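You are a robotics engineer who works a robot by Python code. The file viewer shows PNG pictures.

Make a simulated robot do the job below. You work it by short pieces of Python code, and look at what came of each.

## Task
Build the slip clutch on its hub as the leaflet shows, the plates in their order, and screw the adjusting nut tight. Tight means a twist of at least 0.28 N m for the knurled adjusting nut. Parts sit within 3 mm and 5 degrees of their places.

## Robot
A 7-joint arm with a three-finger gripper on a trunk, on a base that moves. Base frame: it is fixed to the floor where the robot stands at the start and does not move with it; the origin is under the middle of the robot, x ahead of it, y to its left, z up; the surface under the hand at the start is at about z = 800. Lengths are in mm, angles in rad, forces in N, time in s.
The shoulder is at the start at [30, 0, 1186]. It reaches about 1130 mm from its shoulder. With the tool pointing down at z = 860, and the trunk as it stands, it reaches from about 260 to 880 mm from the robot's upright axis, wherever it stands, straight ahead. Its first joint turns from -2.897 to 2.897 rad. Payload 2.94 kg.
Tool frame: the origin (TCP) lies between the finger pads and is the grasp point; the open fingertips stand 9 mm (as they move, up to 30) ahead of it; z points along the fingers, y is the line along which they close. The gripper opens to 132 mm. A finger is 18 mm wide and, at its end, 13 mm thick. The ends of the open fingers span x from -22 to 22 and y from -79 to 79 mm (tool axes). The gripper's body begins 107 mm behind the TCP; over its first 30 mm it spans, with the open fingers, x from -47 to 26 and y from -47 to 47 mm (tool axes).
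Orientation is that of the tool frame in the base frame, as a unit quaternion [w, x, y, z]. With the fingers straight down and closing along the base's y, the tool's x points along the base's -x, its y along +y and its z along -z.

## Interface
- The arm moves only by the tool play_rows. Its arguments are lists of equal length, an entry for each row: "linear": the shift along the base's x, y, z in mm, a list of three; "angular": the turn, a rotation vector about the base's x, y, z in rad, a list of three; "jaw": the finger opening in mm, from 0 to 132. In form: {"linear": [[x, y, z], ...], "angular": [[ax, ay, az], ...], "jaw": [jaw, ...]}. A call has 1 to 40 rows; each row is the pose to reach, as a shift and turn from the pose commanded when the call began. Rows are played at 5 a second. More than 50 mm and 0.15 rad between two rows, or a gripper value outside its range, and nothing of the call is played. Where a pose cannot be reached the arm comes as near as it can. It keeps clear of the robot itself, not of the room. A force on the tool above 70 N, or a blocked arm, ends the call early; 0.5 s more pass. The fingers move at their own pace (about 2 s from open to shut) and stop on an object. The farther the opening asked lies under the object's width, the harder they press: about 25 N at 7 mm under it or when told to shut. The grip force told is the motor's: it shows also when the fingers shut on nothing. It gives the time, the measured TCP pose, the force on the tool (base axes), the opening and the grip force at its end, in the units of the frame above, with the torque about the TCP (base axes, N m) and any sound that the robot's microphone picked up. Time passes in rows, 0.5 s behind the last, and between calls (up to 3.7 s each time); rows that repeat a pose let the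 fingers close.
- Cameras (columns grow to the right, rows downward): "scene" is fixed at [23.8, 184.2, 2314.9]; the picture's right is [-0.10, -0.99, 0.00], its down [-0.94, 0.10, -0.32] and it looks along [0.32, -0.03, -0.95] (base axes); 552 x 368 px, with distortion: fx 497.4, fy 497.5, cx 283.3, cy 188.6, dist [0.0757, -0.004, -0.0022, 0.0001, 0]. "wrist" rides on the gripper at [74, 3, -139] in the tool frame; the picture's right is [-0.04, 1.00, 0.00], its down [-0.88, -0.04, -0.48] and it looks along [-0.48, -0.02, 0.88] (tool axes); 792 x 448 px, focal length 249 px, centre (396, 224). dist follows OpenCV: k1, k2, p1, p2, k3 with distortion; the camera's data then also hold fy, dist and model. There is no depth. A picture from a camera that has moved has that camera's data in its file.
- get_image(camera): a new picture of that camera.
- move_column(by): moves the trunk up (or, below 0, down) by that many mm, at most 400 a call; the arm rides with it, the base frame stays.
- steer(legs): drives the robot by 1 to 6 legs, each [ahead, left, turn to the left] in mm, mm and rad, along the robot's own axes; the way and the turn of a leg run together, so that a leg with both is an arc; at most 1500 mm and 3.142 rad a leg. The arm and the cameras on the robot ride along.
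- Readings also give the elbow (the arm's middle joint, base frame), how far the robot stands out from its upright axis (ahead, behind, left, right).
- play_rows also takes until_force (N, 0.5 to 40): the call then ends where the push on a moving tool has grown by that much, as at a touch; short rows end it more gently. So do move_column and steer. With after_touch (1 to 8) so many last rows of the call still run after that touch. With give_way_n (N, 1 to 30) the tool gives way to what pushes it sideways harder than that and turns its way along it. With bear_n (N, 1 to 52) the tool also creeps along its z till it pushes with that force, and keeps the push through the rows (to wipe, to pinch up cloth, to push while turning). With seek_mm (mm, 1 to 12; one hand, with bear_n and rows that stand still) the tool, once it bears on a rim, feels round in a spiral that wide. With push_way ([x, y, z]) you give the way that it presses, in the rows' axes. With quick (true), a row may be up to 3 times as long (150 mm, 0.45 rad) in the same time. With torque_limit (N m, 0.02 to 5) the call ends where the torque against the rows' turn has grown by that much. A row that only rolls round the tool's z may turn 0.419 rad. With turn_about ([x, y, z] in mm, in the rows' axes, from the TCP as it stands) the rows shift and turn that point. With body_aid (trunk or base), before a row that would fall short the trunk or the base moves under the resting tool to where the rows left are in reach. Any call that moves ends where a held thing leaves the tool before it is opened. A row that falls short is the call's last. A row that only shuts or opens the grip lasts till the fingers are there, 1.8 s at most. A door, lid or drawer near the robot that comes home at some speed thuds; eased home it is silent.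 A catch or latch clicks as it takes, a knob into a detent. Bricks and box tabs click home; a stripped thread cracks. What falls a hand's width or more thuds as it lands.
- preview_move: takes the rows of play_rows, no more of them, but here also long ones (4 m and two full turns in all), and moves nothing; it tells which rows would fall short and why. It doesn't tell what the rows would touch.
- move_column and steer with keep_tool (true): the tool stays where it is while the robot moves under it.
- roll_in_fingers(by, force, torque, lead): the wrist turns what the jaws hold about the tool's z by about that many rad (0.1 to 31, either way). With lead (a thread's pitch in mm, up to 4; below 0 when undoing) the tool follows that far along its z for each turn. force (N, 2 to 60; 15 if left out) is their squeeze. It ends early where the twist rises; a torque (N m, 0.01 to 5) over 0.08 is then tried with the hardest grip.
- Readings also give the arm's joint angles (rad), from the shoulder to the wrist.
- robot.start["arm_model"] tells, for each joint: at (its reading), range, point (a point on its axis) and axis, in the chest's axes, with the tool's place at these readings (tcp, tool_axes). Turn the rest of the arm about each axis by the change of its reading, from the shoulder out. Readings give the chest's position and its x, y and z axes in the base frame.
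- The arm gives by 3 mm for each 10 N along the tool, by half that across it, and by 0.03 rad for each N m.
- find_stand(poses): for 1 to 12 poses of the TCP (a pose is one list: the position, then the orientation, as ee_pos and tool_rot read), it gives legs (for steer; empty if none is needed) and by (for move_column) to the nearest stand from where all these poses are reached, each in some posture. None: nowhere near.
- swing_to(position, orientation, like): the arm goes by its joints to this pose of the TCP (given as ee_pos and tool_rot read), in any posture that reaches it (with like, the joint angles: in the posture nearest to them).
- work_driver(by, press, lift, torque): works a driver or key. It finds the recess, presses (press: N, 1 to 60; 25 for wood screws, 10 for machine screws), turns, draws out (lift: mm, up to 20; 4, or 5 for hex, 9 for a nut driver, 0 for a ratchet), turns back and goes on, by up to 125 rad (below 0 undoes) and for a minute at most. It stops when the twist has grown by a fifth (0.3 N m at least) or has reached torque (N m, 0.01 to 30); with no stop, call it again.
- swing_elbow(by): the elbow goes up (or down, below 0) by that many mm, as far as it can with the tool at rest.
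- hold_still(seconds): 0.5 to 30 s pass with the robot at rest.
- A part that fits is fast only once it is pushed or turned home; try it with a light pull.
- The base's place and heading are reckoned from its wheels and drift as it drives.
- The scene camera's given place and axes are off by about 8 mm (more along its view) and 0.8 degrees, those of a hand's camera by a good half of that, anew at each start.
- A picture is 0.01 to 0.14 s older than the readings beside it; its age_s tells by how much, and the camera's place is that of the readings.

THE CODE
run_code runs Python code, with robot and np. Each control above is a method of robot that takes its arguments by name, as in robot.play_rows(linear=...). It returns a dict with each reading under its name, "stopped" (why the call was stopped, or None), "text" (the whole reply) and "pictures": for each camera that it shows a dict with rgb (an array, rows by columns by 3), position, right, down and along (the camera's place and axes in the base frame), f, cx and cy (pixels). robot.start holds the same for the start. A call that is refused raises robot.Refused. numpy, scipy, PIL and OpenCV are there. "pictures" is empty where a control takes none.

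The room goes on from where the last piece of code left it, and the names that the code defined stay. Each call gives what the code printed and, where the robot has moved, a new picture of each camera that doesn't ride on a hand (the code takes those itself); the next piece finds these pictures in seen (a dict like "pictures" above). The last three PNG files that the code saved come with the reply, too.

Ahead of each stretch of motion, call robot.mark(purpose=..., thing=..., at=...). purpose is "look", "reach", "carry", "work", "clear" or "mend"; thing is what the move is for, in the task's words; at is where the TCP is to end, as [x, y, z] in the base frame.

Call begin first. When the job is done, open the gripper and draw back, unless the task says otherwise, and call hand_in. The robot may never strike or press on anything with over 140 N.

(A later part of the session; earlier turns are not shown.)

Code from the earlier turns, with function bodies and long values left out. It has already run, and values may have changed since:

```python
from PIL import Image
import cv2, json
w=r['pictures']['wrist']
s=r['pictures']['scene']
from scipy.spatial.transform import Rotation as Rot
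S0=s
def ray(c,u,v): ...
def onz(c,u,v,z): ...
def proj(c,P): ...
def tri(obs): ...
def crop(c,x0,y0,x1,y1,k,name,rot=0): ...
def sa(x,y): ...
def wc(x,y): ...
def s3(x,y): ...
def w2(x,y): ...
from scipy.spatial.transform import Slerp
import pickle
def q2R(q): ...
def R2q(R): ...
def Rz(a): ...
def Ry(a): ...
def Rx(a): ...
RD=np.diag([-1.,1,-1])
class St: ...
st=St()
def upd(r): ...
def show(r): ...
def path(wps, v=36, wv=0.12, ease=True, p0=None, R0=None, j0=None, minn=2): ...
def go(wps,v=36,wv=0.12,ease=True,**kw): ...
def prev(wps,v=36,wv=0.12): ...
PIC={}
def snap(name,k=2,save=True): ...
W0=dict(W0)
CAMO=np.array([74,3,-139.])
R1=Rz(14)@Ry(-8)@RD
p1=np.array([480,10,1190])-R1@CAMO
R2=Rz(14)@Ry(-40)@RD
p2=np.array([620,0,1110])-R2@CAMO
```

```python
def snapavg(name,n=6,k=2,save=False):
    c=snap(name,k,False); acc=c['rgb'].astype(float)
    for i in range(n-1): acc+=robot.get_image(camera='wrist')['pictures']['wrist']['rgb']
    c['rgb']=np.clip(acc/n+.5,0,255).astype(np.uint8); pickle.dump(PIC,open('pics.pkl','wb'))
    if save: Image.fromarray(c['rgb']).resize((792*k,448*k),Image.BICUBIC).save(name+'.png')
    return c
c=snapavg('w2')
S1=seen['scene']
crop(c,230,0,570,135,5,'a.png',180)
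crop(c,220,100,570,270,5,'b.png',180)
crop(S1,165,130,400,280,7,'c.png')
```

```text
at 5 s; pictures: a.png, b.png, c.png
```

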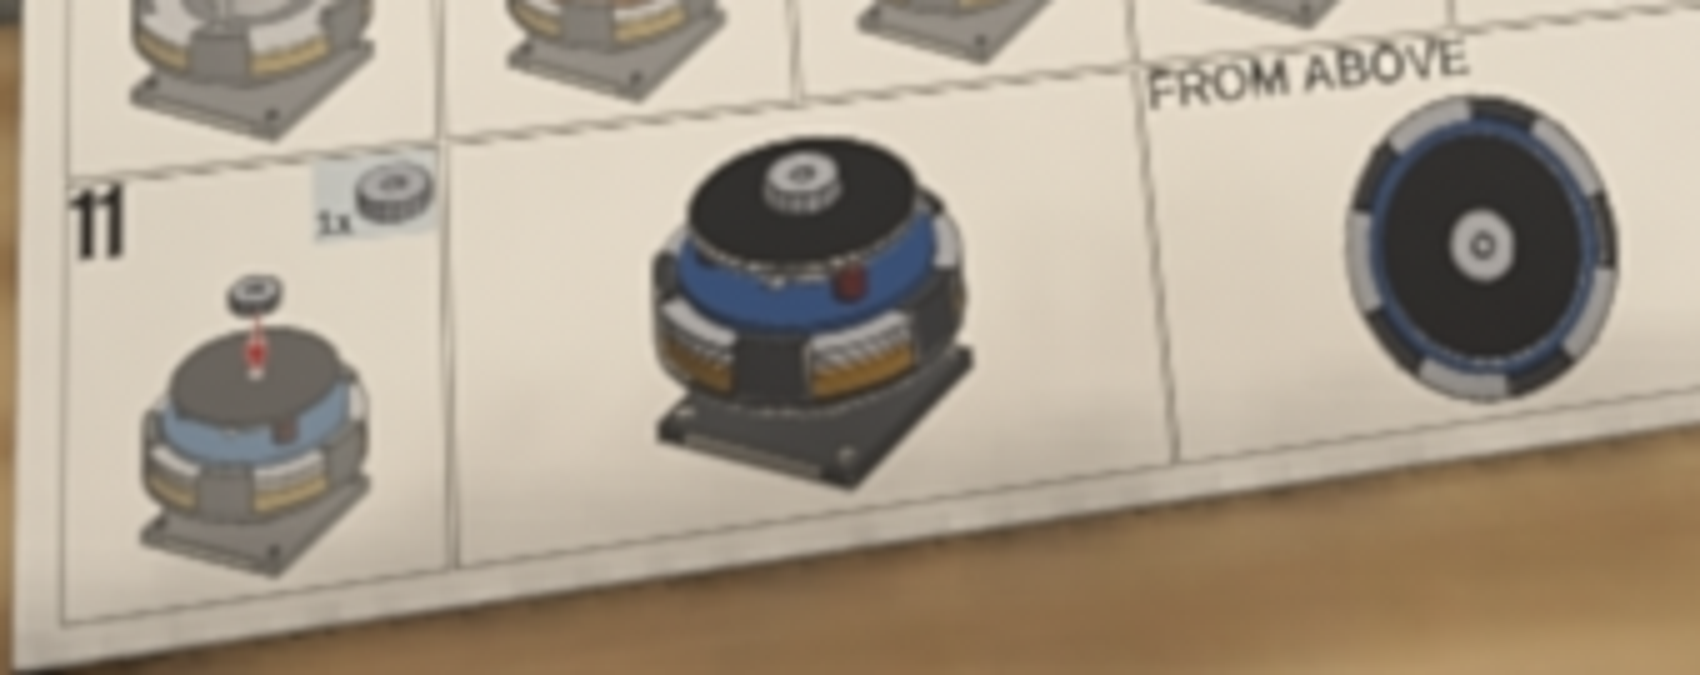

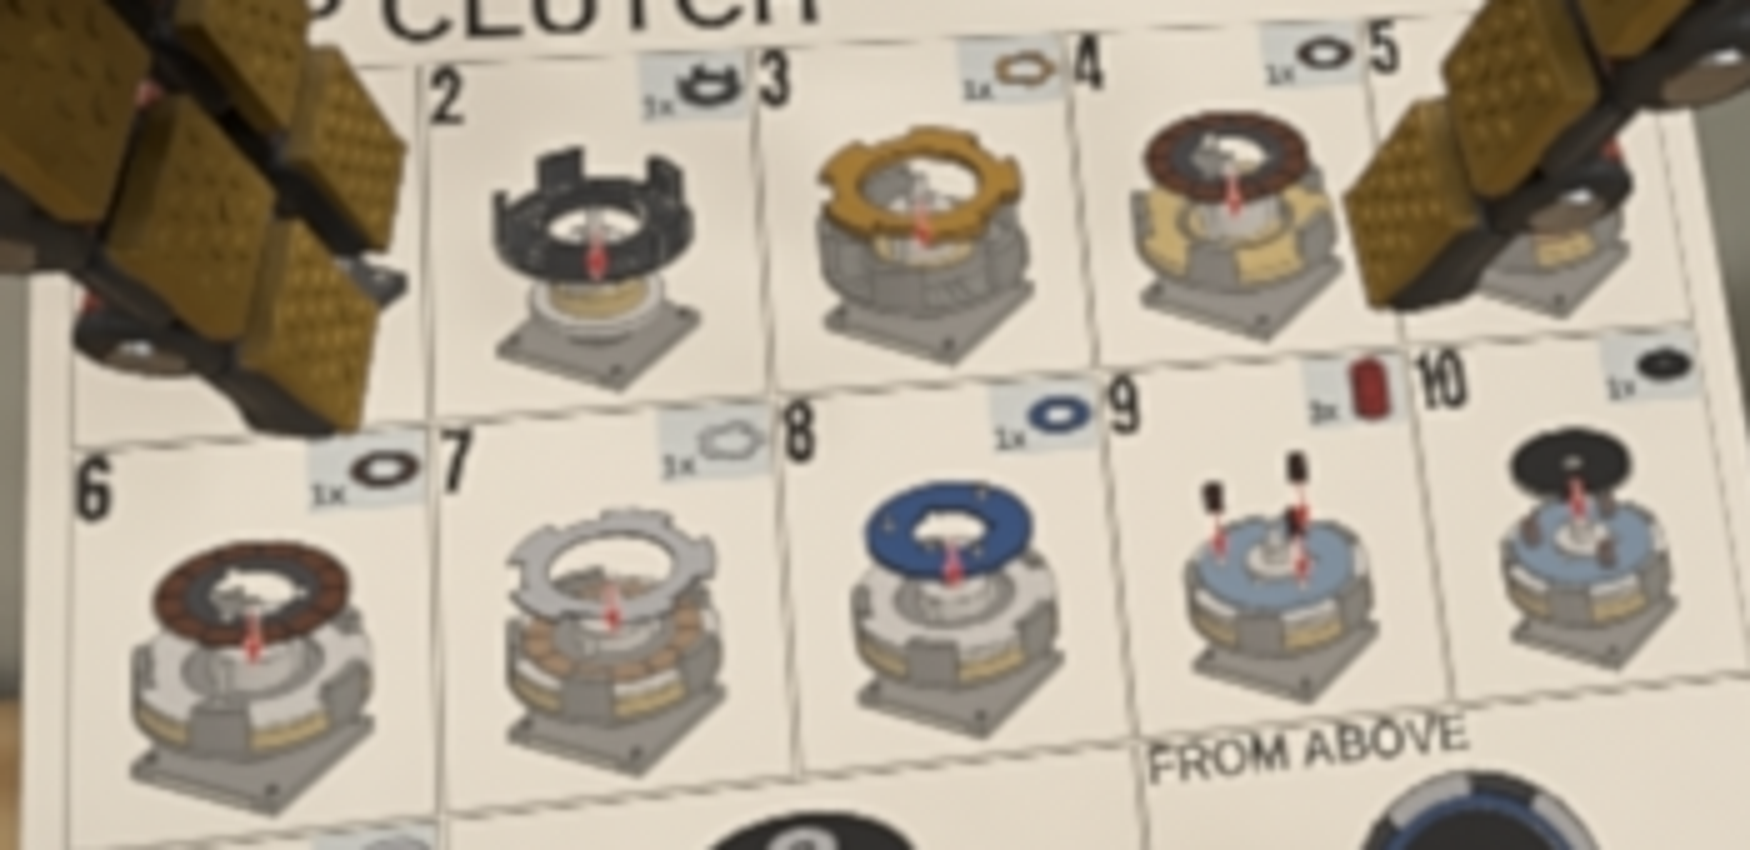

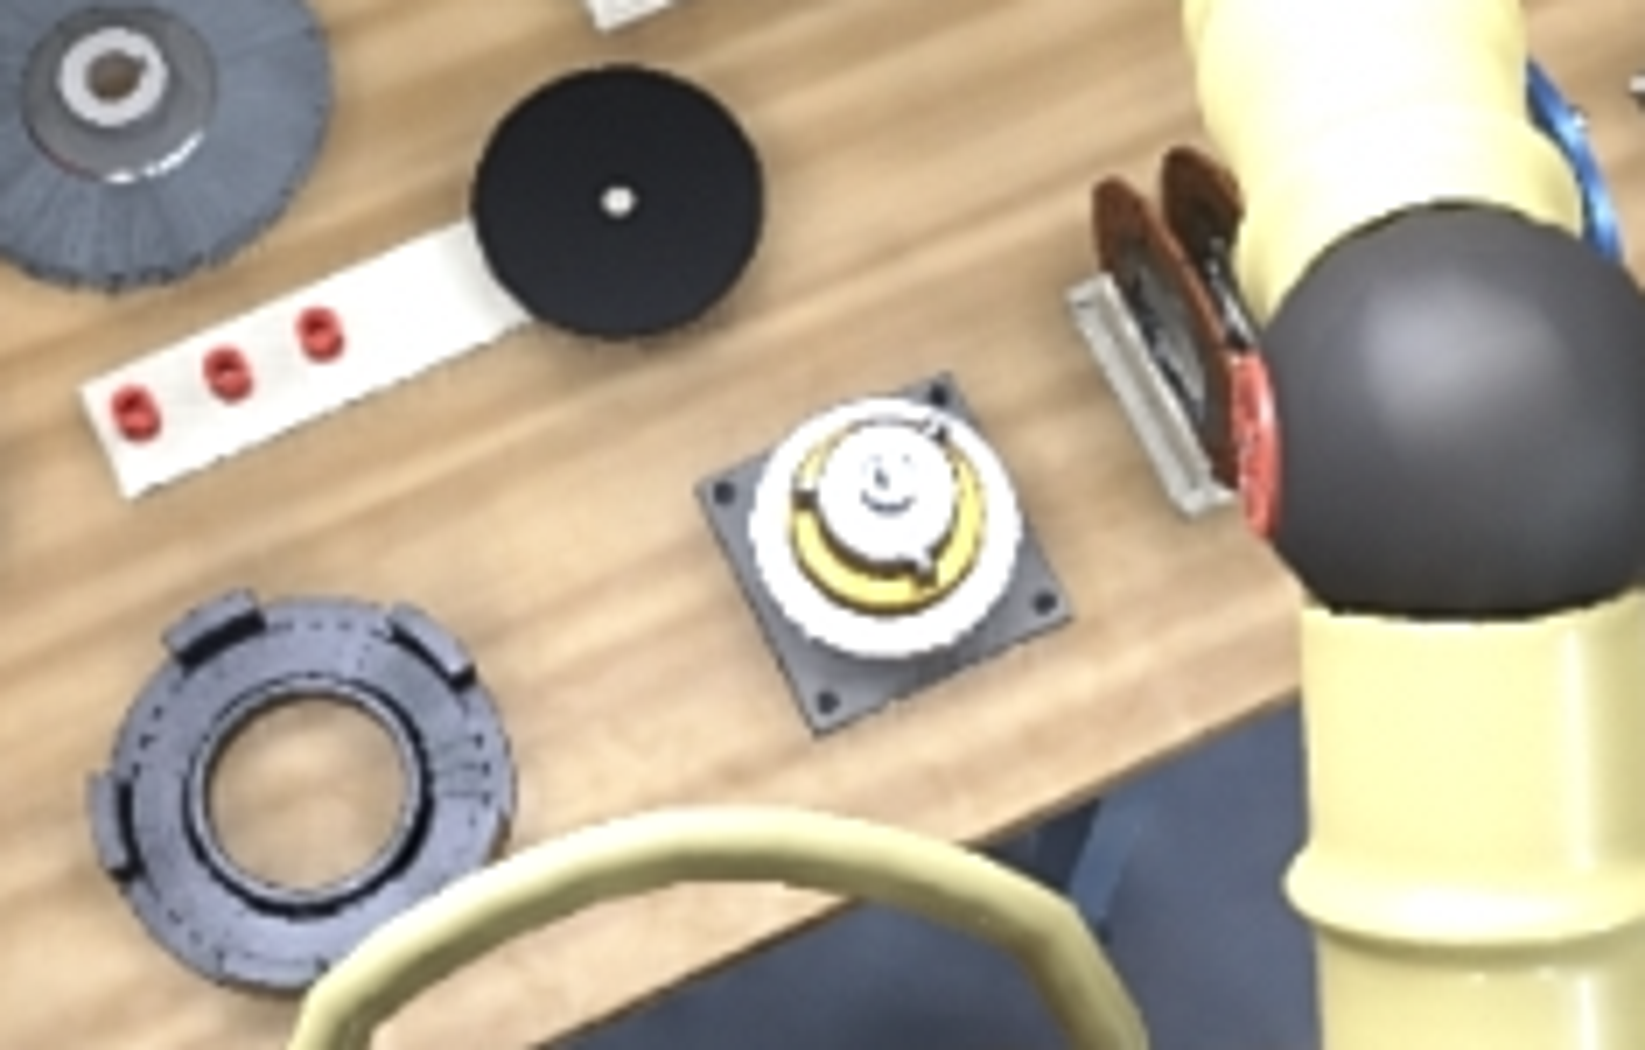

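```python
W1=PIC['w1']
crop(W1,400,0,560,120,9,'a.png')
crop(W1,90,0,400,200,5,'b.png')
crop(W0,310,95,410,195,12,'c.png')
def w1_(x,y): return (W1,x/2-.5,y/2-.5)
print('hole far right',tri([w2(702,360),w1_(862,189)]))
print('hole far left',tri([w2(791,325),w1_(1024,168)]))
print('stud',tri([w2(711,322),w1_(1012,84)]))
print('disc',tri([w2(824,444),w1_(985,369)]))
print('spring',tri([w2(948,404),w1_(1177,351)]))
print('strip',tri([w2(1034,342),w1_(1313,289)]))
print('rackend',tri([w2(651,398),w1_(762,237)]))
print('chuckplate',tri([w2(386,532),w1_(261,352)]))
```

```text
hole far right (array([526.834,  70.525, 807.809]), [array([0.5, 0.7]), array([-0.3, -1.5])])
hole far left (array([491.59 , 172.796, 811.125]), [array([0.6, 1.2]), array([-0.1, -2.3])])
stud (array([458.443, 105.684, 918.566]), [array([0.9, 1.4]), array([-0.4, -3.7])])
disc (array([632.306, 205.311, 822.909]), [array([0.2, 0.9]), array([ 0. , -1.4])])
spring (array([585.053, 346.898, 826.801]), [array([0.3, 1.1]), array([ 0.1, -1.6])])
strip (array([524.536, 444.073, 799.703]), [array([0.2, 0.8]), array([ 0.2, -1.2])])
rackend (array([568.801,   7.485, 814.492]), [array([0.7, 1.2]), array([-0.6, -2.4])])
chuckplate (array([ 706.363, -328.046,  864.443]), [array([0.9, 0.1]), array([-1.7, -0.5])])
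at 5 s; pictures: a.png, b.png, c.png
```

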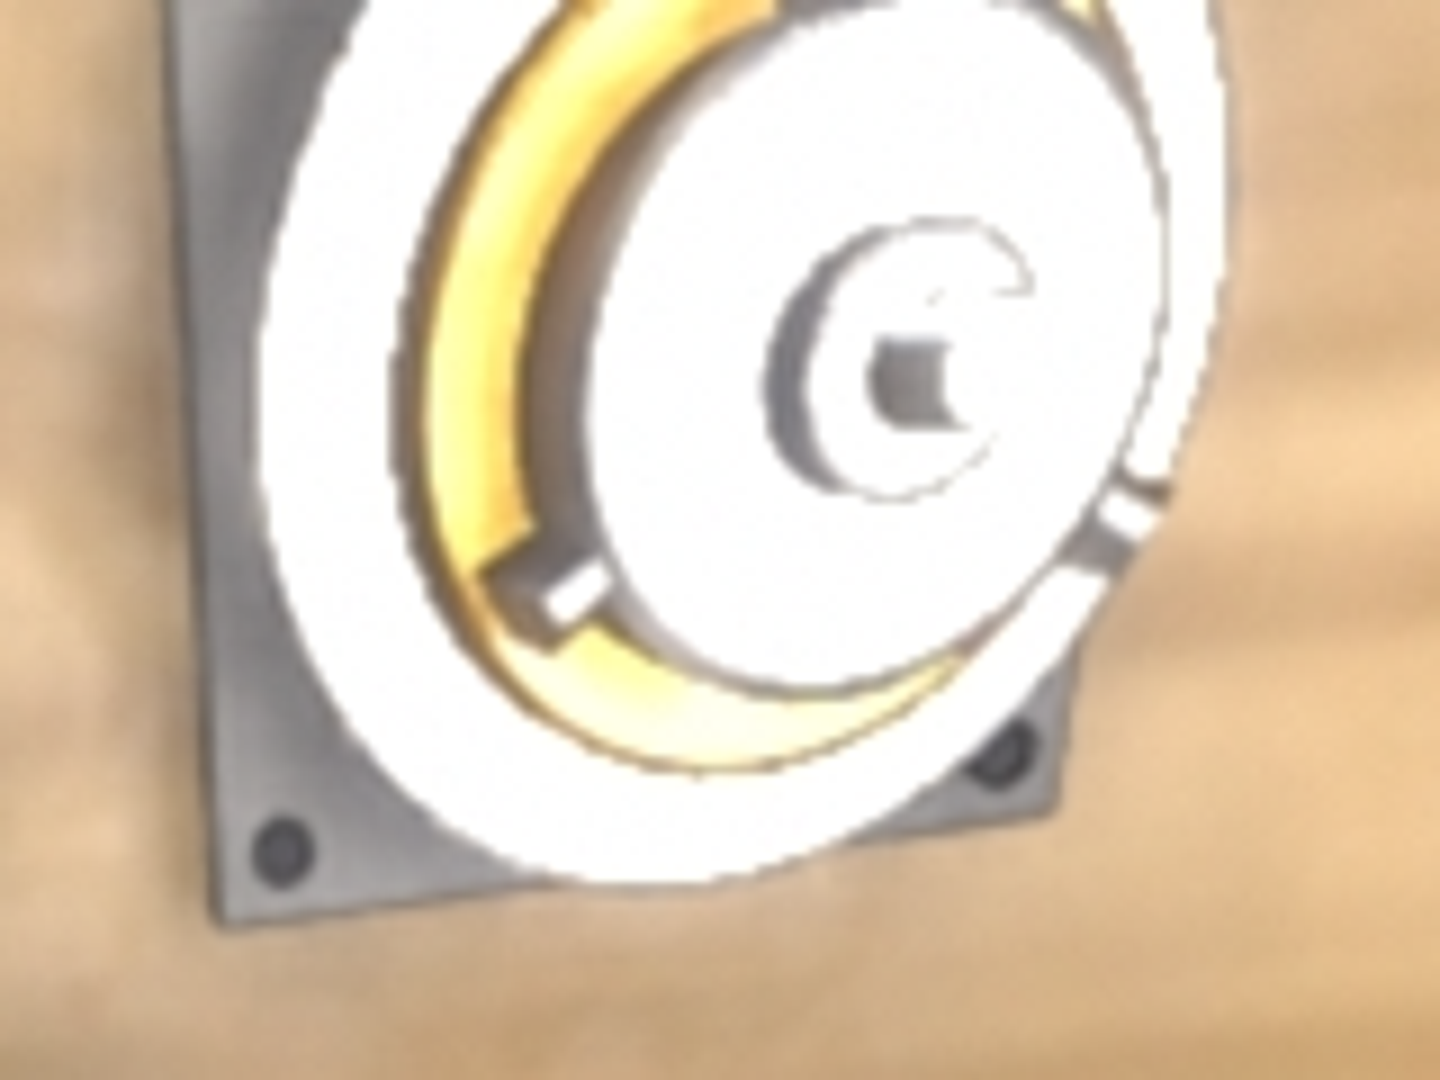

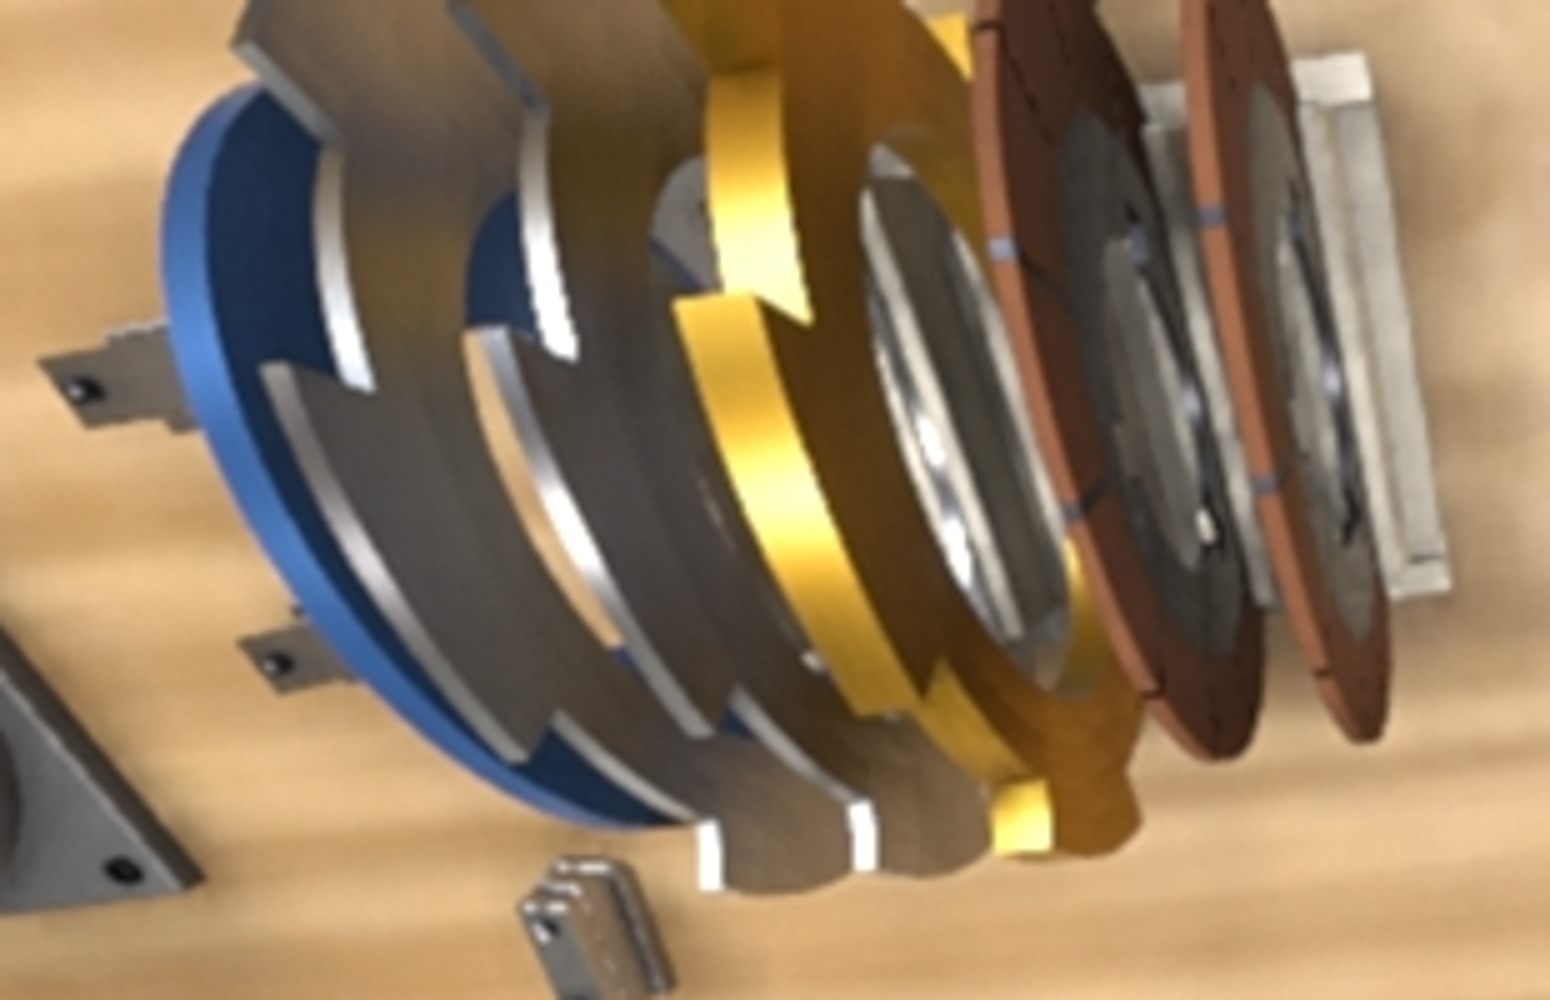

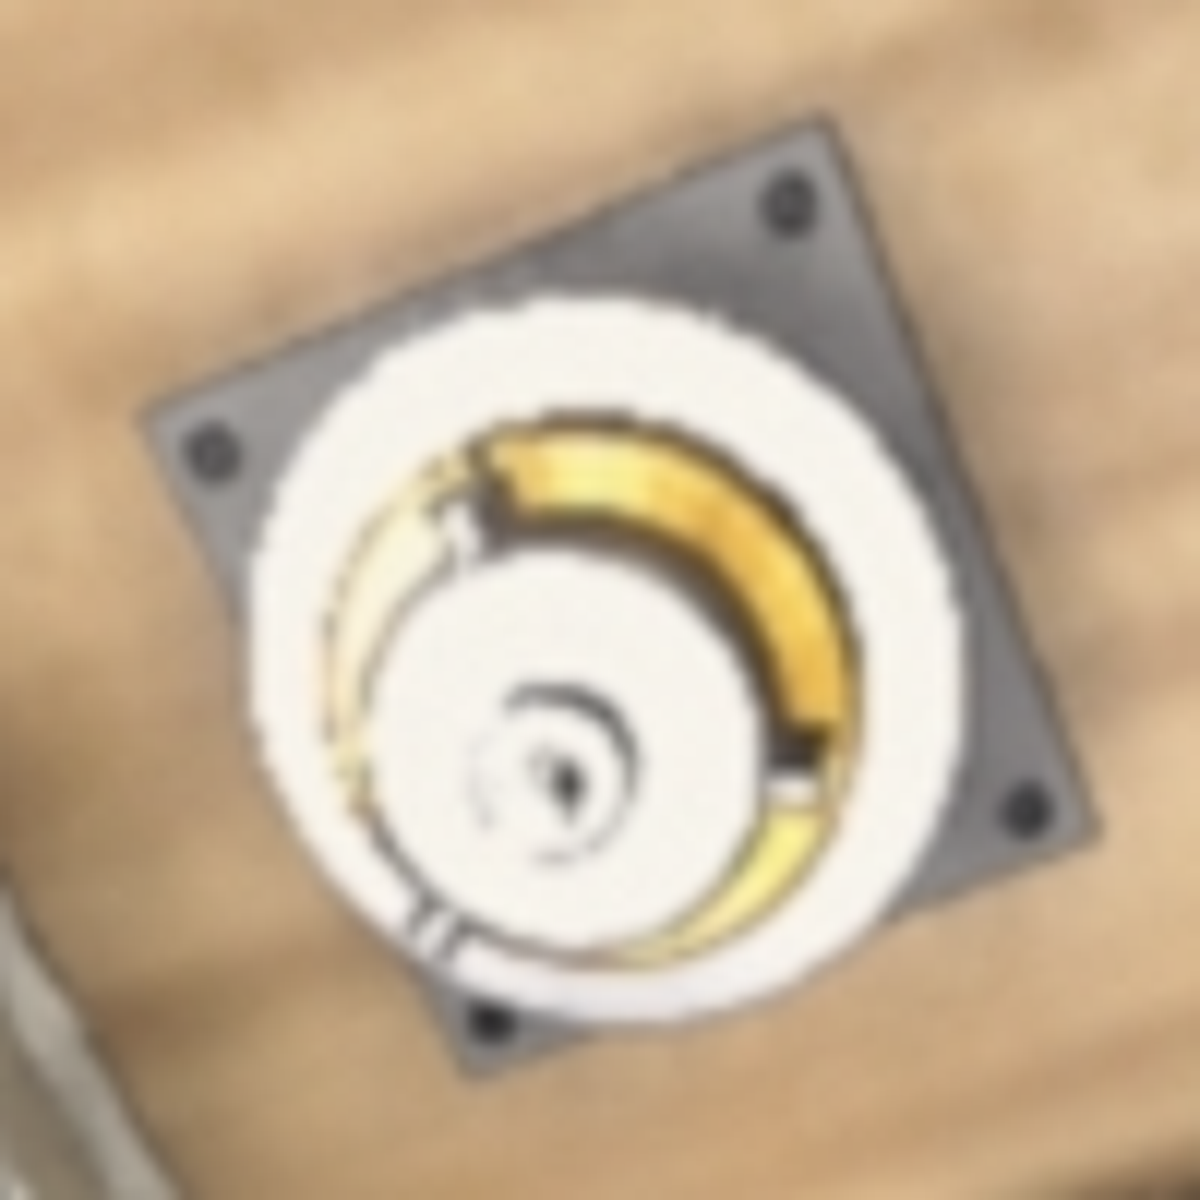

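```python
robot.mark(purpose='reach',thing='basket',at=[470,185,1000])
go([([600,120,1050],Rz(7)@Ry(-15)@RD,None),([470,185,1000],RD,None)])
c=snapavg('w3',save=True)
```

```text
t 7.7 stop None p [470.3, 184.9, 999.6] q [0.004, 0.0, 1.0, 0.003] F [0.2, 0.3, 0.8] T [-0.01, -0.01, 0.0] w 131.9 0.0 J [-0.394, 0.195, 0.326, 1.984, 0.005, 0.621, 0.393]
    {"joints allow a turn about the tool's z of": [2.618, -3.316]}
at 8 s; pictures: scene, w3.png
```

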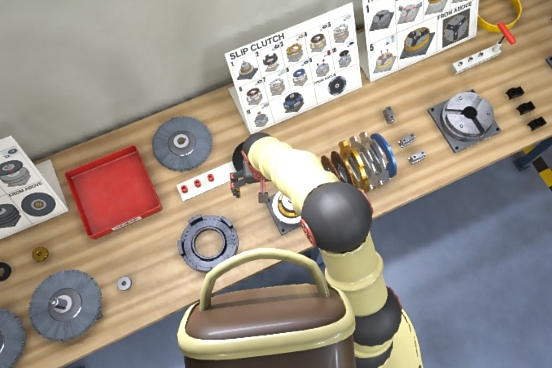

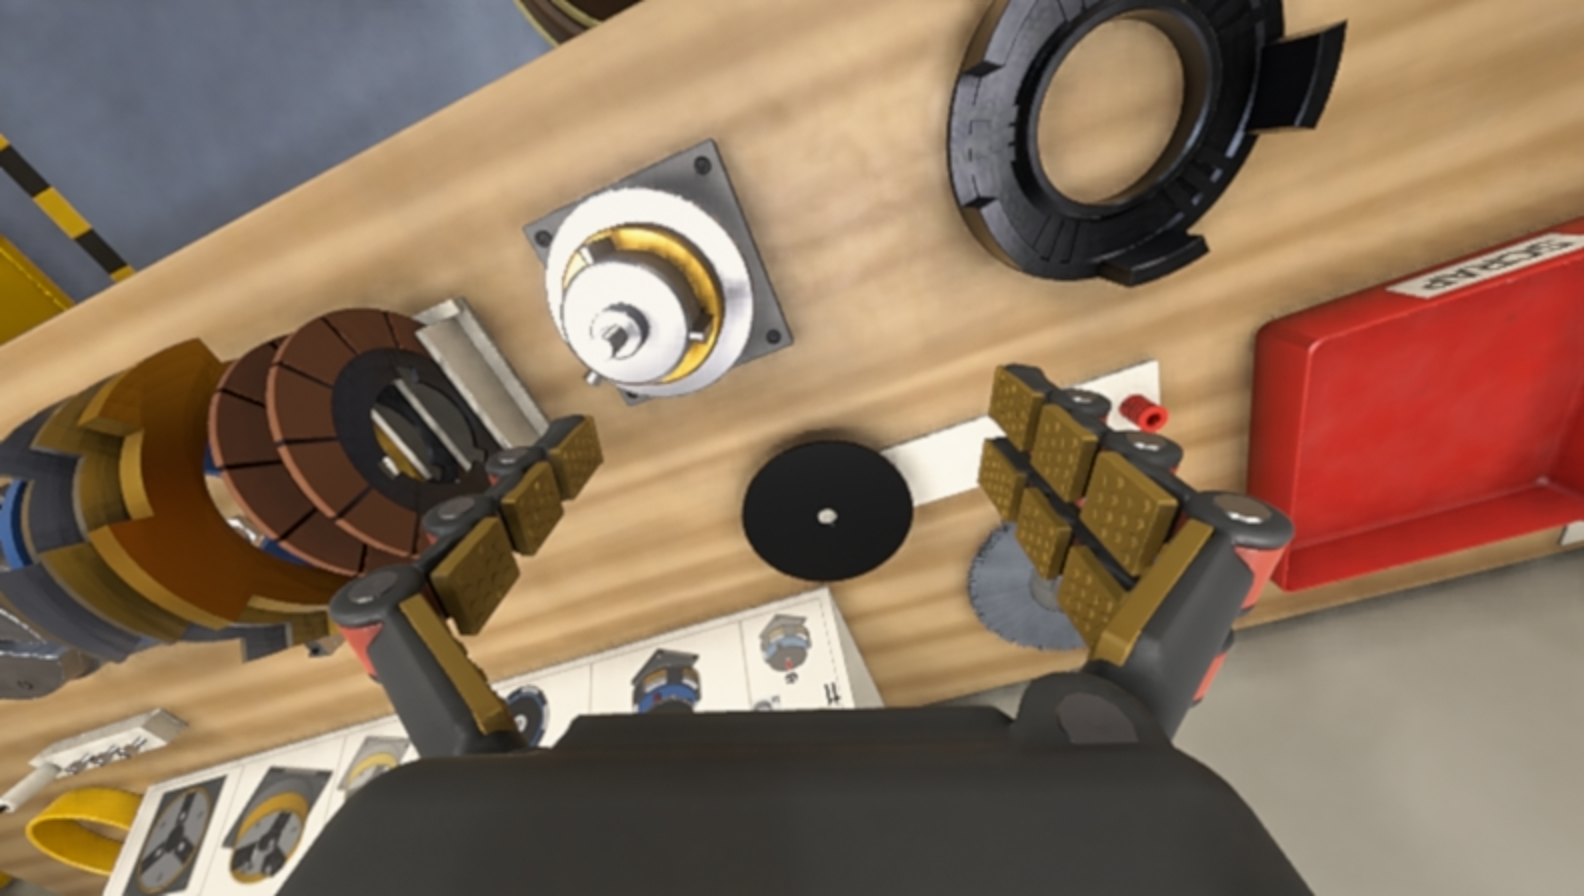

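```python
W3=PIC['w3']
crop(W3,255,62,405,212,8,'a.png')
def cropg(c,x0,y0,x1,y1,k,name,g=0.55):
    im=(255*(c['rgb']/255.)**g).astype(np.uint8)
    Image.fromarray(im).crop((x0,y0,x1,y1)).resize(((x1-x0)*k,(y1-y0)*k),Image.BICUBIC).save(name)
cropg(W3,465,0,685,150,7,'b.png')
cropg(W3,0,140,290,340,5,'c.png',0.7)
```

```text
at 8 s; pictures: a.png, b.png, c.png
```

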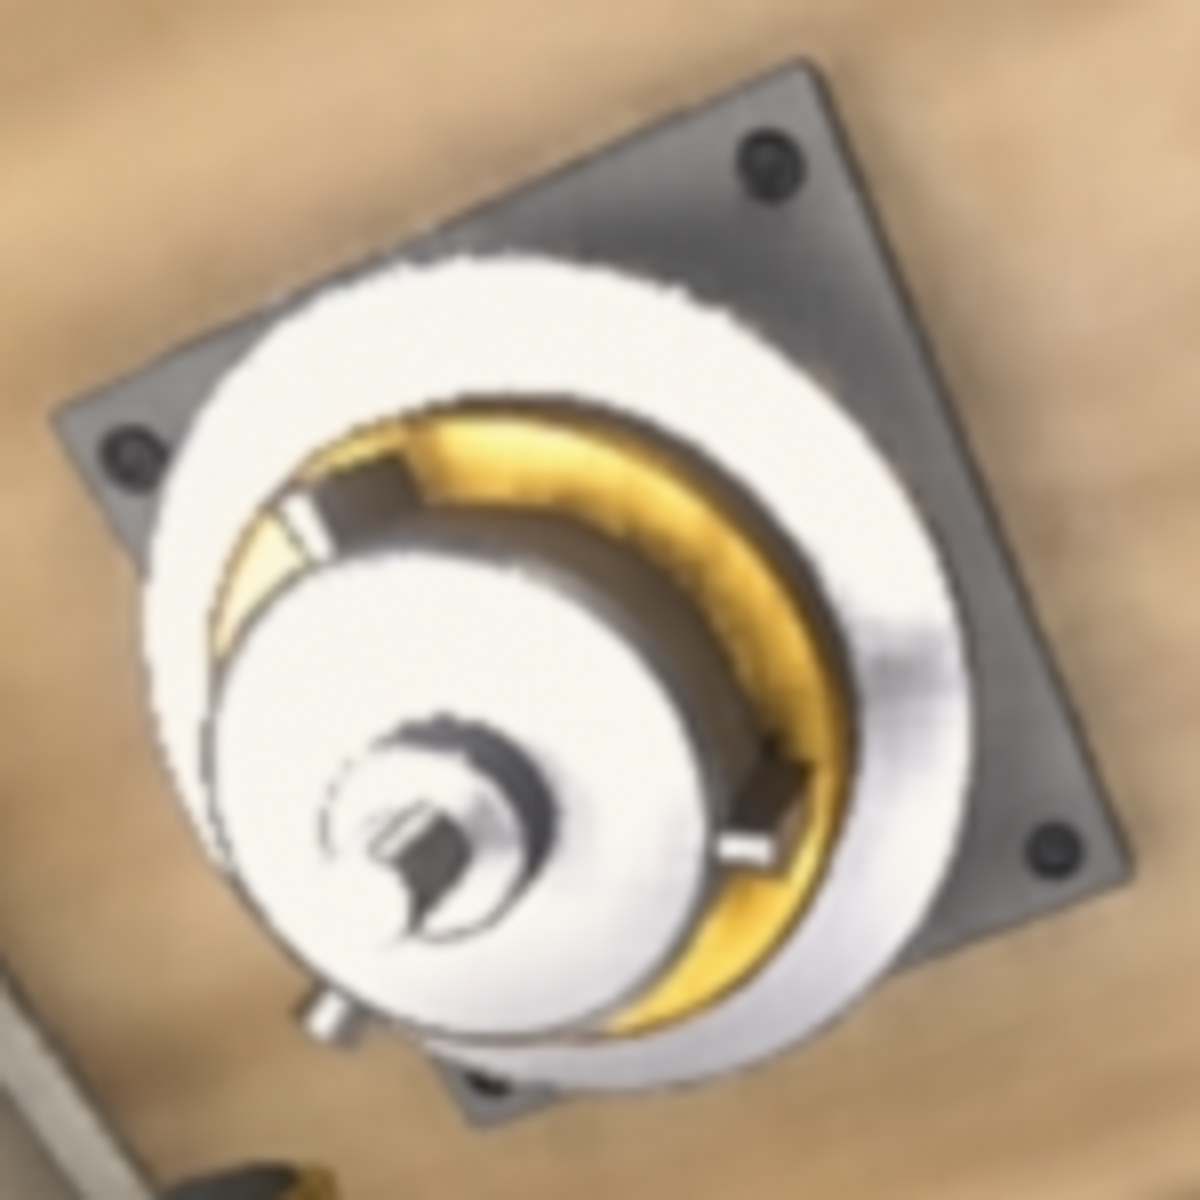

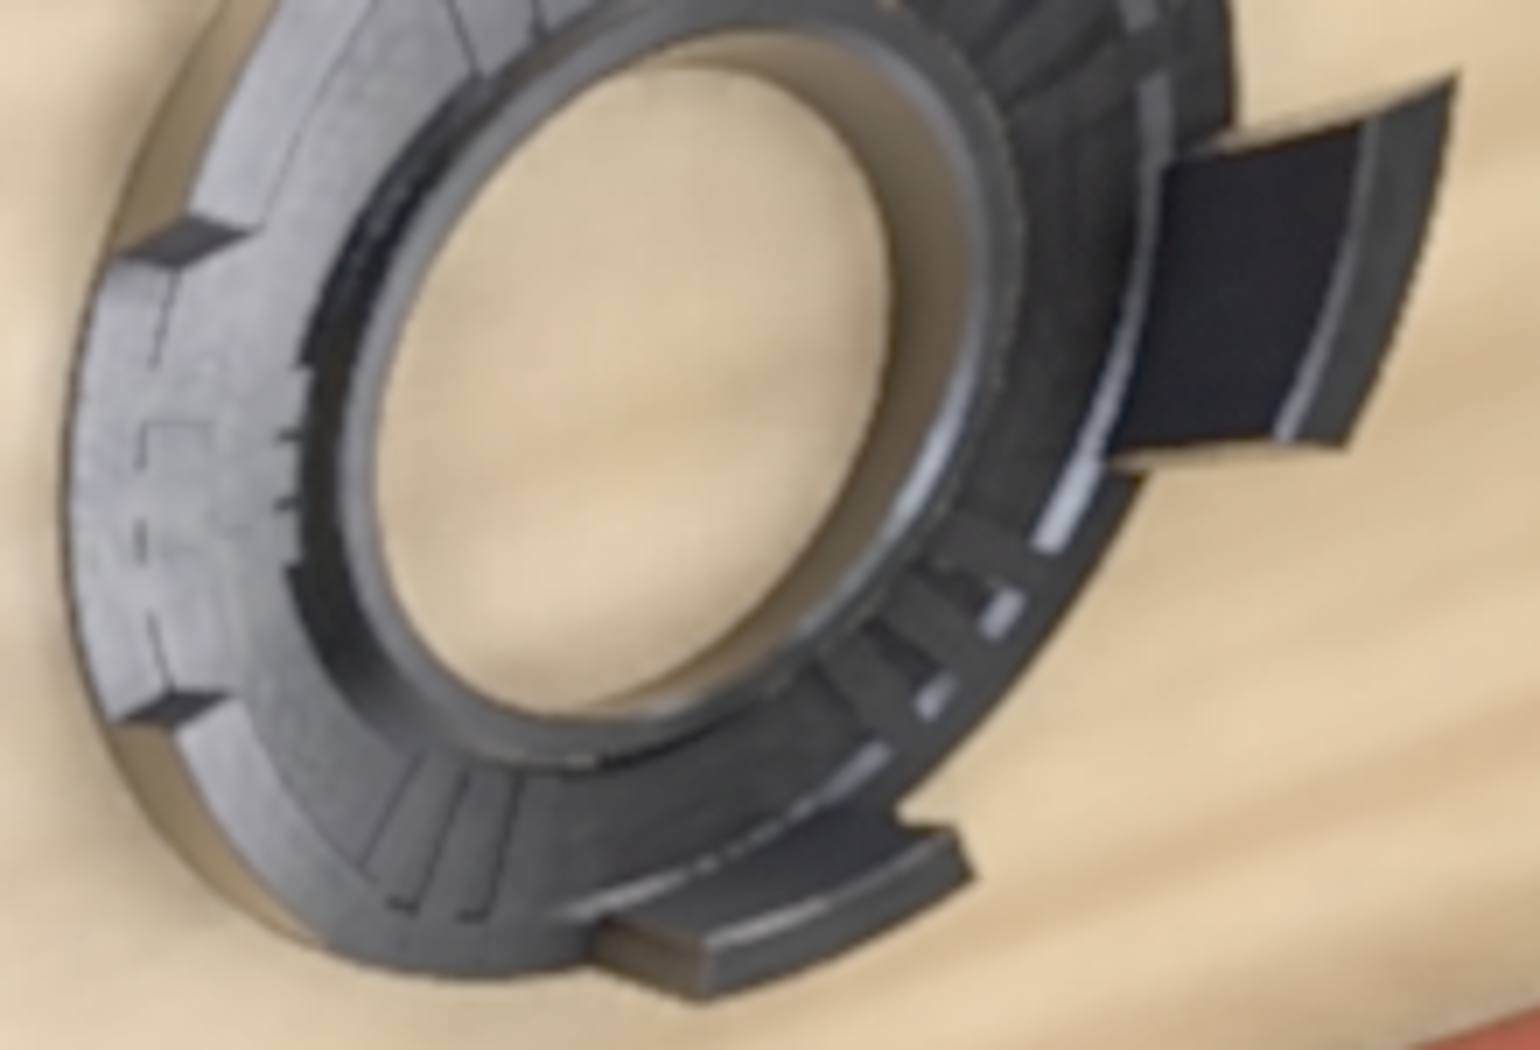

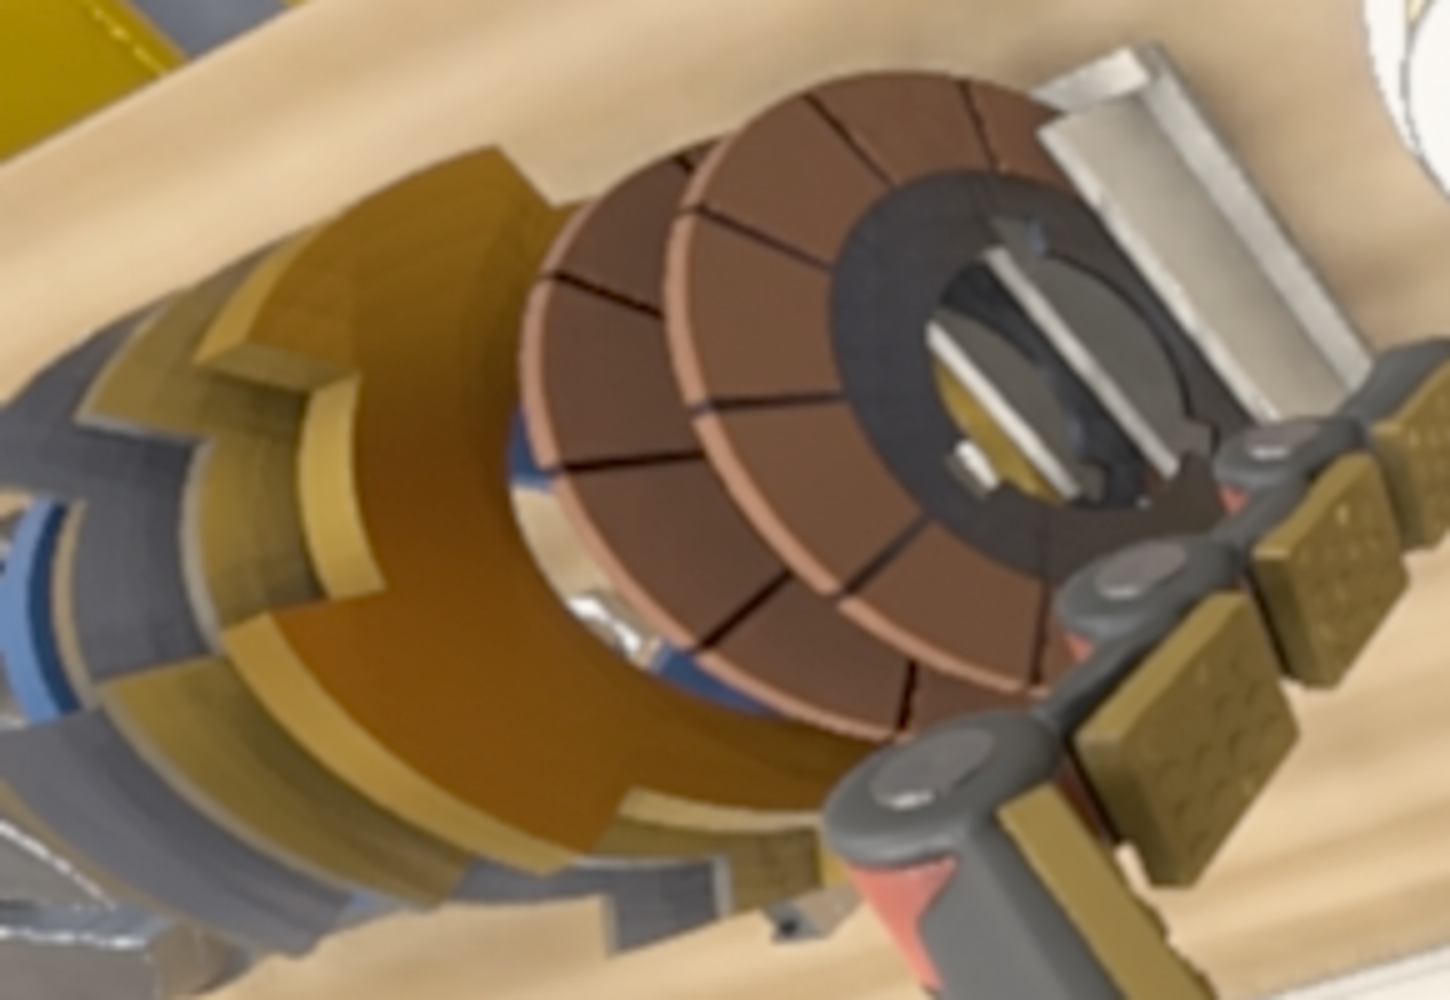

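```python
from scipy.optimize import least_squares
from scipy import ndimage as ndi
W2=PIC['w2']
def cp(x0,y0,k): return lambda x,y:(x0+x/k-.5,y0+y/k-.5)
h0=cp(310,95,12);h3=cp(255,62,8);h1=cp(400,0,9);b0=cp(370,20,5);b3=cp(465,0,7);f2=cp(0,0,2)
OBS={
'A':{'w0':h0(212,455),'w3':h3(132,458)},
'B':{'w0':h0(790,207),'w3':h3(771,166)},
'C':{'w0':h0(1026,810),'w3':h3(1053,850),'w1':h1(998,752)},
'D':{'w0':h0(492,1020),'w1':h1(283,851)},
'k1':{'w0':h0(455,535),'w3':h3(308,527)},
'k2':{'w0':h0(792,782),'w3':h3(745,847),'w1':h1(1128,512)},
'k3':{'w0':h0(436,932),'w3':h3(330,1015),'w1':h1(577,592)},
'l1a':{'w0':b0(902,287),'w3':b3(1461,70)},
'l1b':{'w0':b0(884,417),'w3':b3(1347,449)},
'l2a':{'w0':b0(762,588),'w3':b3(976,879),'w1':f2(1438,181)},
'l2b':{'w0':b0(657,636),'w3':b3(703,1001),'w1':f2(1369,198)},
'disc':{'w0':b0(210,1011),'w3':f2(827,516),'w1':f2(985,369)},
'strip':{'w0':b0(735,752),'w3':f2(1158,360),'w1':f2(1313,289)},
'spr3':{'w3':f2(1154,419),'w1':f2(1300,339)},
'spr1':{'w0':b0(519,911),'w1':f2(1177,351)},
'leafBL':{'w0':f2(826,502),'w1':f2(937,447),'w2':f2(1134,3),'w3':f2(828,588)},
'leafC':{'w0':f2(608,600),'w1':f2(605,522),'w2':f2(547,171),'w3':f2(525,721)},
}
# leaflet features by template-free matching
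sift=cv2.SIFT_create(contrastThreshold=0.02)
def feats(c):
    g=cv2.resize(cv2.cvtColor(c['rgb'],cv2.COLOR_RGB2GRAY),None,fx=3,fy=3,interpolation=cv2.INTER_CUBIC)
    m=np.full(g.shape,255,np.uint8); m[350*3:]=0; m[205*3:,160*3:305*3]=0; m[180*3:,485*3:650*3]=0
    k,d=sift.detectAndCompute(g,m); return np.array([[(q.pt[0]+.5)/3-.5,(q.pt[1]+.5)/3-.5] for q in k]),d
FE={n:feats(PIC[n]) for n in ['w0','w1','w2','w3']}
def matchpair(a,b,tol=4):
    m=cv2.BFMatcher().knnMatch(FE[a][1],FE[b][1],k=2);n=0
    for x,y in m:
        if x.distance<0.7*y.distance:
            pa=FE[a][0][x.queryIdx];pb=FE[b][0][x.trainIdx]
            P,e=tri([(PIC[a],*pa),(PIC[b],*pb)])
            if np.abs(e).max()<tol and 780<P[2]<1050:
                OBS[f'{a}{b}_{x.queryIdx}']={a:tuple(pa),b:tuple(pb)};n+=1
    return n
for a,b in [('w0','w1'),('w0','w3'),('w1','w2'),('w1','w3'),('w0','w2')]: print(a,b,matchpair(a,b))
def corr(c,m,e=None):
    M=np.array([c['right'],c['down'],c['along']]).T
    U,_,Vt=np.linalg.svd(M);M=U@Vt
    if e is not None: m=m+e
    M2=M@Rot.from_rotvec(m[3:6]).as_matrix()
    d=dict(c); d['position']=c['position']+M@m[:3]; d['right'],d['down'],d['along']=M2.T
    return d
def bundle(names,OBS,m0=np.zeros(6)):
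    keys=[k for k in OBS if sum(n in names for n in OBS[k])>=2]
    X0=np.array([tri([(corr(PIC[n],m0),*OBS[k][n]) for n in OBS[k] if n in names])[0] for k in keys])
    idx={n:[i for i,k in enumerate(keys) if n in OBS[k]] for n in names}
    uv={n:np.array([OBS[keys[i]][n] for i in idx[n]]) for n in names}
    sm=np.array([3,3,3,.006,.006,.006]);se=np.array([.4,.4,.4,.001,.001,.001]);N=len(names)
    def res(x):
        m=x[:6]*sm;e=x[6:6+6*N].reshape(N,6)*se;X=x[6+6*N:].reshape(-1,3)
        out=[x[:6+6*N]]
        for j,n in enumerate(names):
            if len(idx[n]): out.append(((proj(corr(PIC[n],m,e[j]),X[idx[n]])-uv[n])/0.35).ravel())
        return np.concatenate(out)
    s=least_squares(res,np.r_[m0/sm,np.zeros(6*N),X0.ravel()],loss='soft_l1',f_scale=1.5,max_nfev=40)
    x=s.x;m=x[:6]*sm;e=x[6:6+6*N].reshape(N,6)*se
    C=np.linalg.pinv(s.jac.T@s.jac)
    print('m',m[:3],np.degrees(m[3:]),'sd',np.sqrt(np.diag(C)[:3])*3,np.degrees(np.sqrt(np.diag(C)[3:6])*.006),'med px',np.median(np.abs(s.fun[6+6*N:]))*.35)
    for j,n in enumerate(names): print(n,e[j][:3],np.degrees(e[j][3:]))
    return m,dict(zip(names,e)),dict(zip(keys,x[6+6*N:].reshape(-1,3)))
MC,EC,PT=bundle(['w0','w1','w2','w3'],OBS)
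for k in list(PT)[:17]: print(k,PT[k])
```

```text
w0 w1 66
w0 w3 58
w1 w2 103
w1 w3 45
w0 w2 41
m [ 1.956 -0.542 -4.085] [ 0.024  0.324 -0.725] sd [2.573 1.694 1.693] [0.173 0.115 0.154] med px 0.052671622316580624
w0 [-0.17  -0.168  0.054] [ 0.025 -0.051 -0.015]
w1 [-0.278 -0.29   0.261] [0.088 0.07  0.011]
w2 [-0.054  0.072 -0.126] [-0.007  0.014 -0.019]
w3 [ 0.911  0.417 -0.241] [-0.184 -0.017  0.011]
A [421.669  36.605 811.179]
B [385.875 138.473 808.646]
C [487.708 174.48  809.184]
D [523.771  72.891 810.586]
k1 [422.553  92.389 891.631]
k2 [460.687 140.157 896.8  ]
k3 [481.048  83.515 896.824]
l1a [336.304 453.834 839.115]
l1b [379.231 458.9   838.892]
l2a [437.294 425.586 839.748]
l2b [454.561 384.905 844.355]
disc [629.176 210.112 822.081]
strip [516.277 448.108 799.368]
spr3 [548.564 436.675 829.623]
spr1 [578.854 350.306 828.112]
leafBL [726.738 212.86  800.926]
leafC [863.947 -94.896 833.33 ]
at 8 s; pictures: none, as the robot has not moved
```

```python
from PIL import ImageDraw
def cam(n): return corr(PIC[n],MC,EC.get(n))
def circ(c,r,a0=0,a1=360,n=72,R=np.eye(3)):
    a=np.radians(np.linspace(a0,a1,n))
    return np.array(c)+np.stack([r*np.cos(a),r*np.sin(a),0*a],1)@R.T
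def overlay(c,curves,box,k,name,g=1.0,pts=None,rot=0):
    x0,y0,x1,y1=box
    im=Image.fromarray((255*(c['rgb']/255.)**g).astype(np.uint8)).crop(box).resize(((x1-x0)*k,(y1-y0)*k),Image.BICUBIC)
    d=ImageDraw.Draw(im);cols=['red','lime','cyan','magenta','blue','yellow','orange']
    for i,C in enumerate(curves):
        u=(proj(c,C)+.5-[x0,y0])*k
        if len(u)==1: d.ellipse([u[0,0]-3,u[0,1]-3,u[0,0]+3,u[0,1]+3],outline=cols[i%7])
        else: d.line([tuple(q) for q in u],fill=cols[i%7],width=1)
    if pts is not None:
        for q in (np.array(pts)+.5-[x0,y0])*k: d.ellipse([q[0]-2,q[1]-2,q[0]+2,q[1]+2],fill='red')
    if rot: im=im.rotate(rot,expand=True)
    if name: im.save(name)
    return im
def edges(c,C,rng=2.5,thr=8,sign=0):
    # strongest colour edge along the normal of the projected curve
    u=proj(c,C);t=np.gradient(u,axis=0);t/=np.linalg.norm(t,axis=1)[:,None]+1e-9;nn=np.stack([t[:,1],-t[:,0]],1)
    s=np.arange(-rng-.5,rng+.51,.25);Q=u[:,None]+nn[:,None]*s[None,:,None]
    if '_f' not in c: c['_f']=[ndi.spline_filter(c['rgb'][...,k].astype(float),3) for k in range(3)]
    V=np.stack([ndi.map_coordinates(c['_f'][k],[Q[...,1],Q[...,0]],order=3,prefilter=False,mode='nearest') for k in range(3)],-1)
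    D=(V[:,4:]-V[:,:-4]);G=np.linalg.norm(D,axis=-1)/1.73
    if sign: G=G*(np.sign(D.sum(-1))==sign)
    s2=s[2:-2];i=G.argmax(1);ar=np.arange(len(u));ii=np.clip(i,1,len(s2)-2)
    a,b,cc=G[ar,ii-1],G[ar,ii],G[ar,ii+1];off=s2[ii]+.25*np.clip(.5*(a-cc)/(a-2*b+cc-1e-9),-1,1)
    H,Wd=c['rgb'].shape[:2]
    ok=(i==ii)&(b>thr)&(u[:,0]>3)&(u[:,0]<Wd-4)&(u[:,1]>3)&(u[:,1]<H-4)
    return u+nn*off[:,None],nn,ok
def efit(model,x0,cams,rngs=(4,3,2,1.5),prior=None,thr=8,verbose=True,maskf=None):
    # model(x,name)-> list of curves
    x=np.array(x0,float)
    for rng in rngs:
        E={}
        for n,c in cams.items():
            E[n]=[]
            for C in model(x,n):
                q,nn,ok=edges(c,C,rng,thr)
                if maskf: ok&=maskf(n,q)
                E[n].append((q,nn,ok))
        def res(x):
            out=[]
            for n,c in cams.items():
                for C,(q,nn,ok) in zip(model(x,n),E[n]): out.append((((proj(c,C)-q)*nn).sum(1))[ok]/.3)
            if prior is not None: out.append((x-np.array(x0))/np.array(prior))
            return np.concatenate(out)
        s=least_squares(res,x,loss='cauchy',f_scale=1.0);x=s.x
    if verbose: print('fit',x,'n',len(s.fun),'med',round(np.median(np.abs(s.fun))*.3,2),'sd',np.sqrt(np.diag(np.linalg.pinv(s.jac.T@s.jac))))
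    return x
def circ_from_pts(obs,x0):
    def res(x):
        out=[]
        for c,pts in obs:
            for u,v in pts: out.append(np.linalg.norm(onz(c,u,v,x[2])[:2]-x[:2])-x[3])
        return out
    s=least_squares(res,x0);return s.x,np.round(s.fun,1)
CM={n:cam(n) for n in ['w0','w1','w3']}
print('flange',circ_from_pts([(CM['w3'],[h3(143,620),h3(520,253),h3(975,720),h3(620,1090),h3(800,370)]),(CM['w0'],[h0(250,640),h0(590,295),h0(965,670),h0(630,1025)]),(CM['w1'],[h1(255,420),h1(650,887),h1(1228,180)])],[455,105,850,55]))
print('top',circ_from_pts([(CM['w3'],[h3(215,760),h3(420,553),h3(707,830),h3(500,1035)]),(CM['w0'],[h0(370,730),h0(560,553),h0(762,760),h0(580,950)]),(CM['w1'],[h1(590,420),h1(820,690),h1(1163,250)])],[455,105,900,30]))
print('boss top',circ_from_pts([(CM['w3'],[h3(328,825),h3(410,745),h3(525,840),h3(440,935)]),(CM['w1'],[h1(805,380),h1(890,497),h1(1028,285),h1(950,222)])],[455,105,910,12]))
print('bush',circ_from_pts([(CM['w3'],[h3(490,410),h3(835,750),h3(560,1040),h3(215,640)]),(CM['w0'],[h0(330,660),h0(590,430),h0(845,710),h0(600,965)]),(CM['w1'],[h1(425,400),h1(715,770)])],[455,105,870,42]))
print('bush foot',circ_from_pts([(CM['w3'],[h3(520,395),h3(858,720),h3(750,490)]),(CM['w0'],[h0(590,410),h0(865,690),h0(780,490)]),(CM['w1'],[h1(390,400),h1(450,620),h1(480,130)])],[455,105,850,42]))
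print('basket hole bottom',circ_from_pts([(CM['w3'],[b3(890,290),b3(700,66),b3(820,550),b3(680,675)]),(CM['w0'],[b0(728,360),b0(640,265),b0(690,470)])],[375,370,800,42]))
```

```text
flange (array([454.748, 105.892, 844.973,  59.496]), array([ 0.3,  0. ,  0.3, -0.2, -0.3, -0.2,  0. , -0. , -0. ,  0. ,  0.1,
       -0. ]))
top (array([454.811, 106.354, 897.624,  29.724]), array([ 0.1,  0.2, -0.1, -0.4, -0.1, -0.1, -0.2,  0.2, -0.1,  0.4,  0. ]))
boss top (array([454.735, 106.337, 911.953,  11.277]), array([ 0.2,  0. ,  0. , -0.1, -0. ,  0.1,  0. , -0.2]))
bush (array([454.654, 105.856, 866.835,  41.931]), array([ 0.4,  0.2,  0.3, -0.3, -0.3,  0.5, -1.2,  0.1, -0.2,  0.4]))
bush foot (array([454.814, 106.362, 844.094,  42.185]), array([ 0.3, -0.1, -0.1,  0.2,  0. , -0.1,  0.6, -0.1, -0.7]))
basket hole bottom (array([370.272, 370.349, 798.233,  45.19 ]), array([-0.8,  0.3,  1. , -0.6,  0. , -0.1,  0.1]))
at 8 s; pictures: none, as the robot has not moved
```

```python
cropg(W0,435,25,565,160,9,'a.png')
cropg(W1,610,0,792,110,8,'b.png',0.45)
for k in ['l1a','l1b','l2a','l2b']:
    d=PT[k][:2]-[370.5,368]; print(k,np.linalg.norm(d),np.degrees(np.arctan2(d[1],d[0])))
def basket_curves(cx,cy,Ro,Ri,hf,hl,ph,dp,rh,hc,rc,z0=800):
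    L=[circ([cx,cy,z0],rh),circ([cx,cy,z0+hc],rh),circ([cx,cy,z0+hc],rc),circ([cx,cy,z0+hf],Ro),circ([cx,cy,z0],Ro)]
    for i in range(5):
        a=ph+72*i
        L.append(np.vstack([circ([cx,cy,z0+hl],Ro,a-dp,a+dp,8),circ([cx,cy,z0+hl],Ri,a+dp,a-dp,8),circ([cx,cy,z0+hl],Ro,a-dp,a+dp,8)[:1]]))
    return L
overlay(CM['w0'],basket_curves(370.5,368,90,80,12,41,98,14,43,18,48),(435,25,565,160),9,'c.png',.55);
```

```text
l1a 92.39504966573521 111.72196650070221
l1b 91.31880704606291 84.51377421149127
l2a 88.19073954236882 40.76591338855809
l2b 85.74360386481372 11.37055346550904
at 8 s; pictures: a.png, b.png, c.png
```

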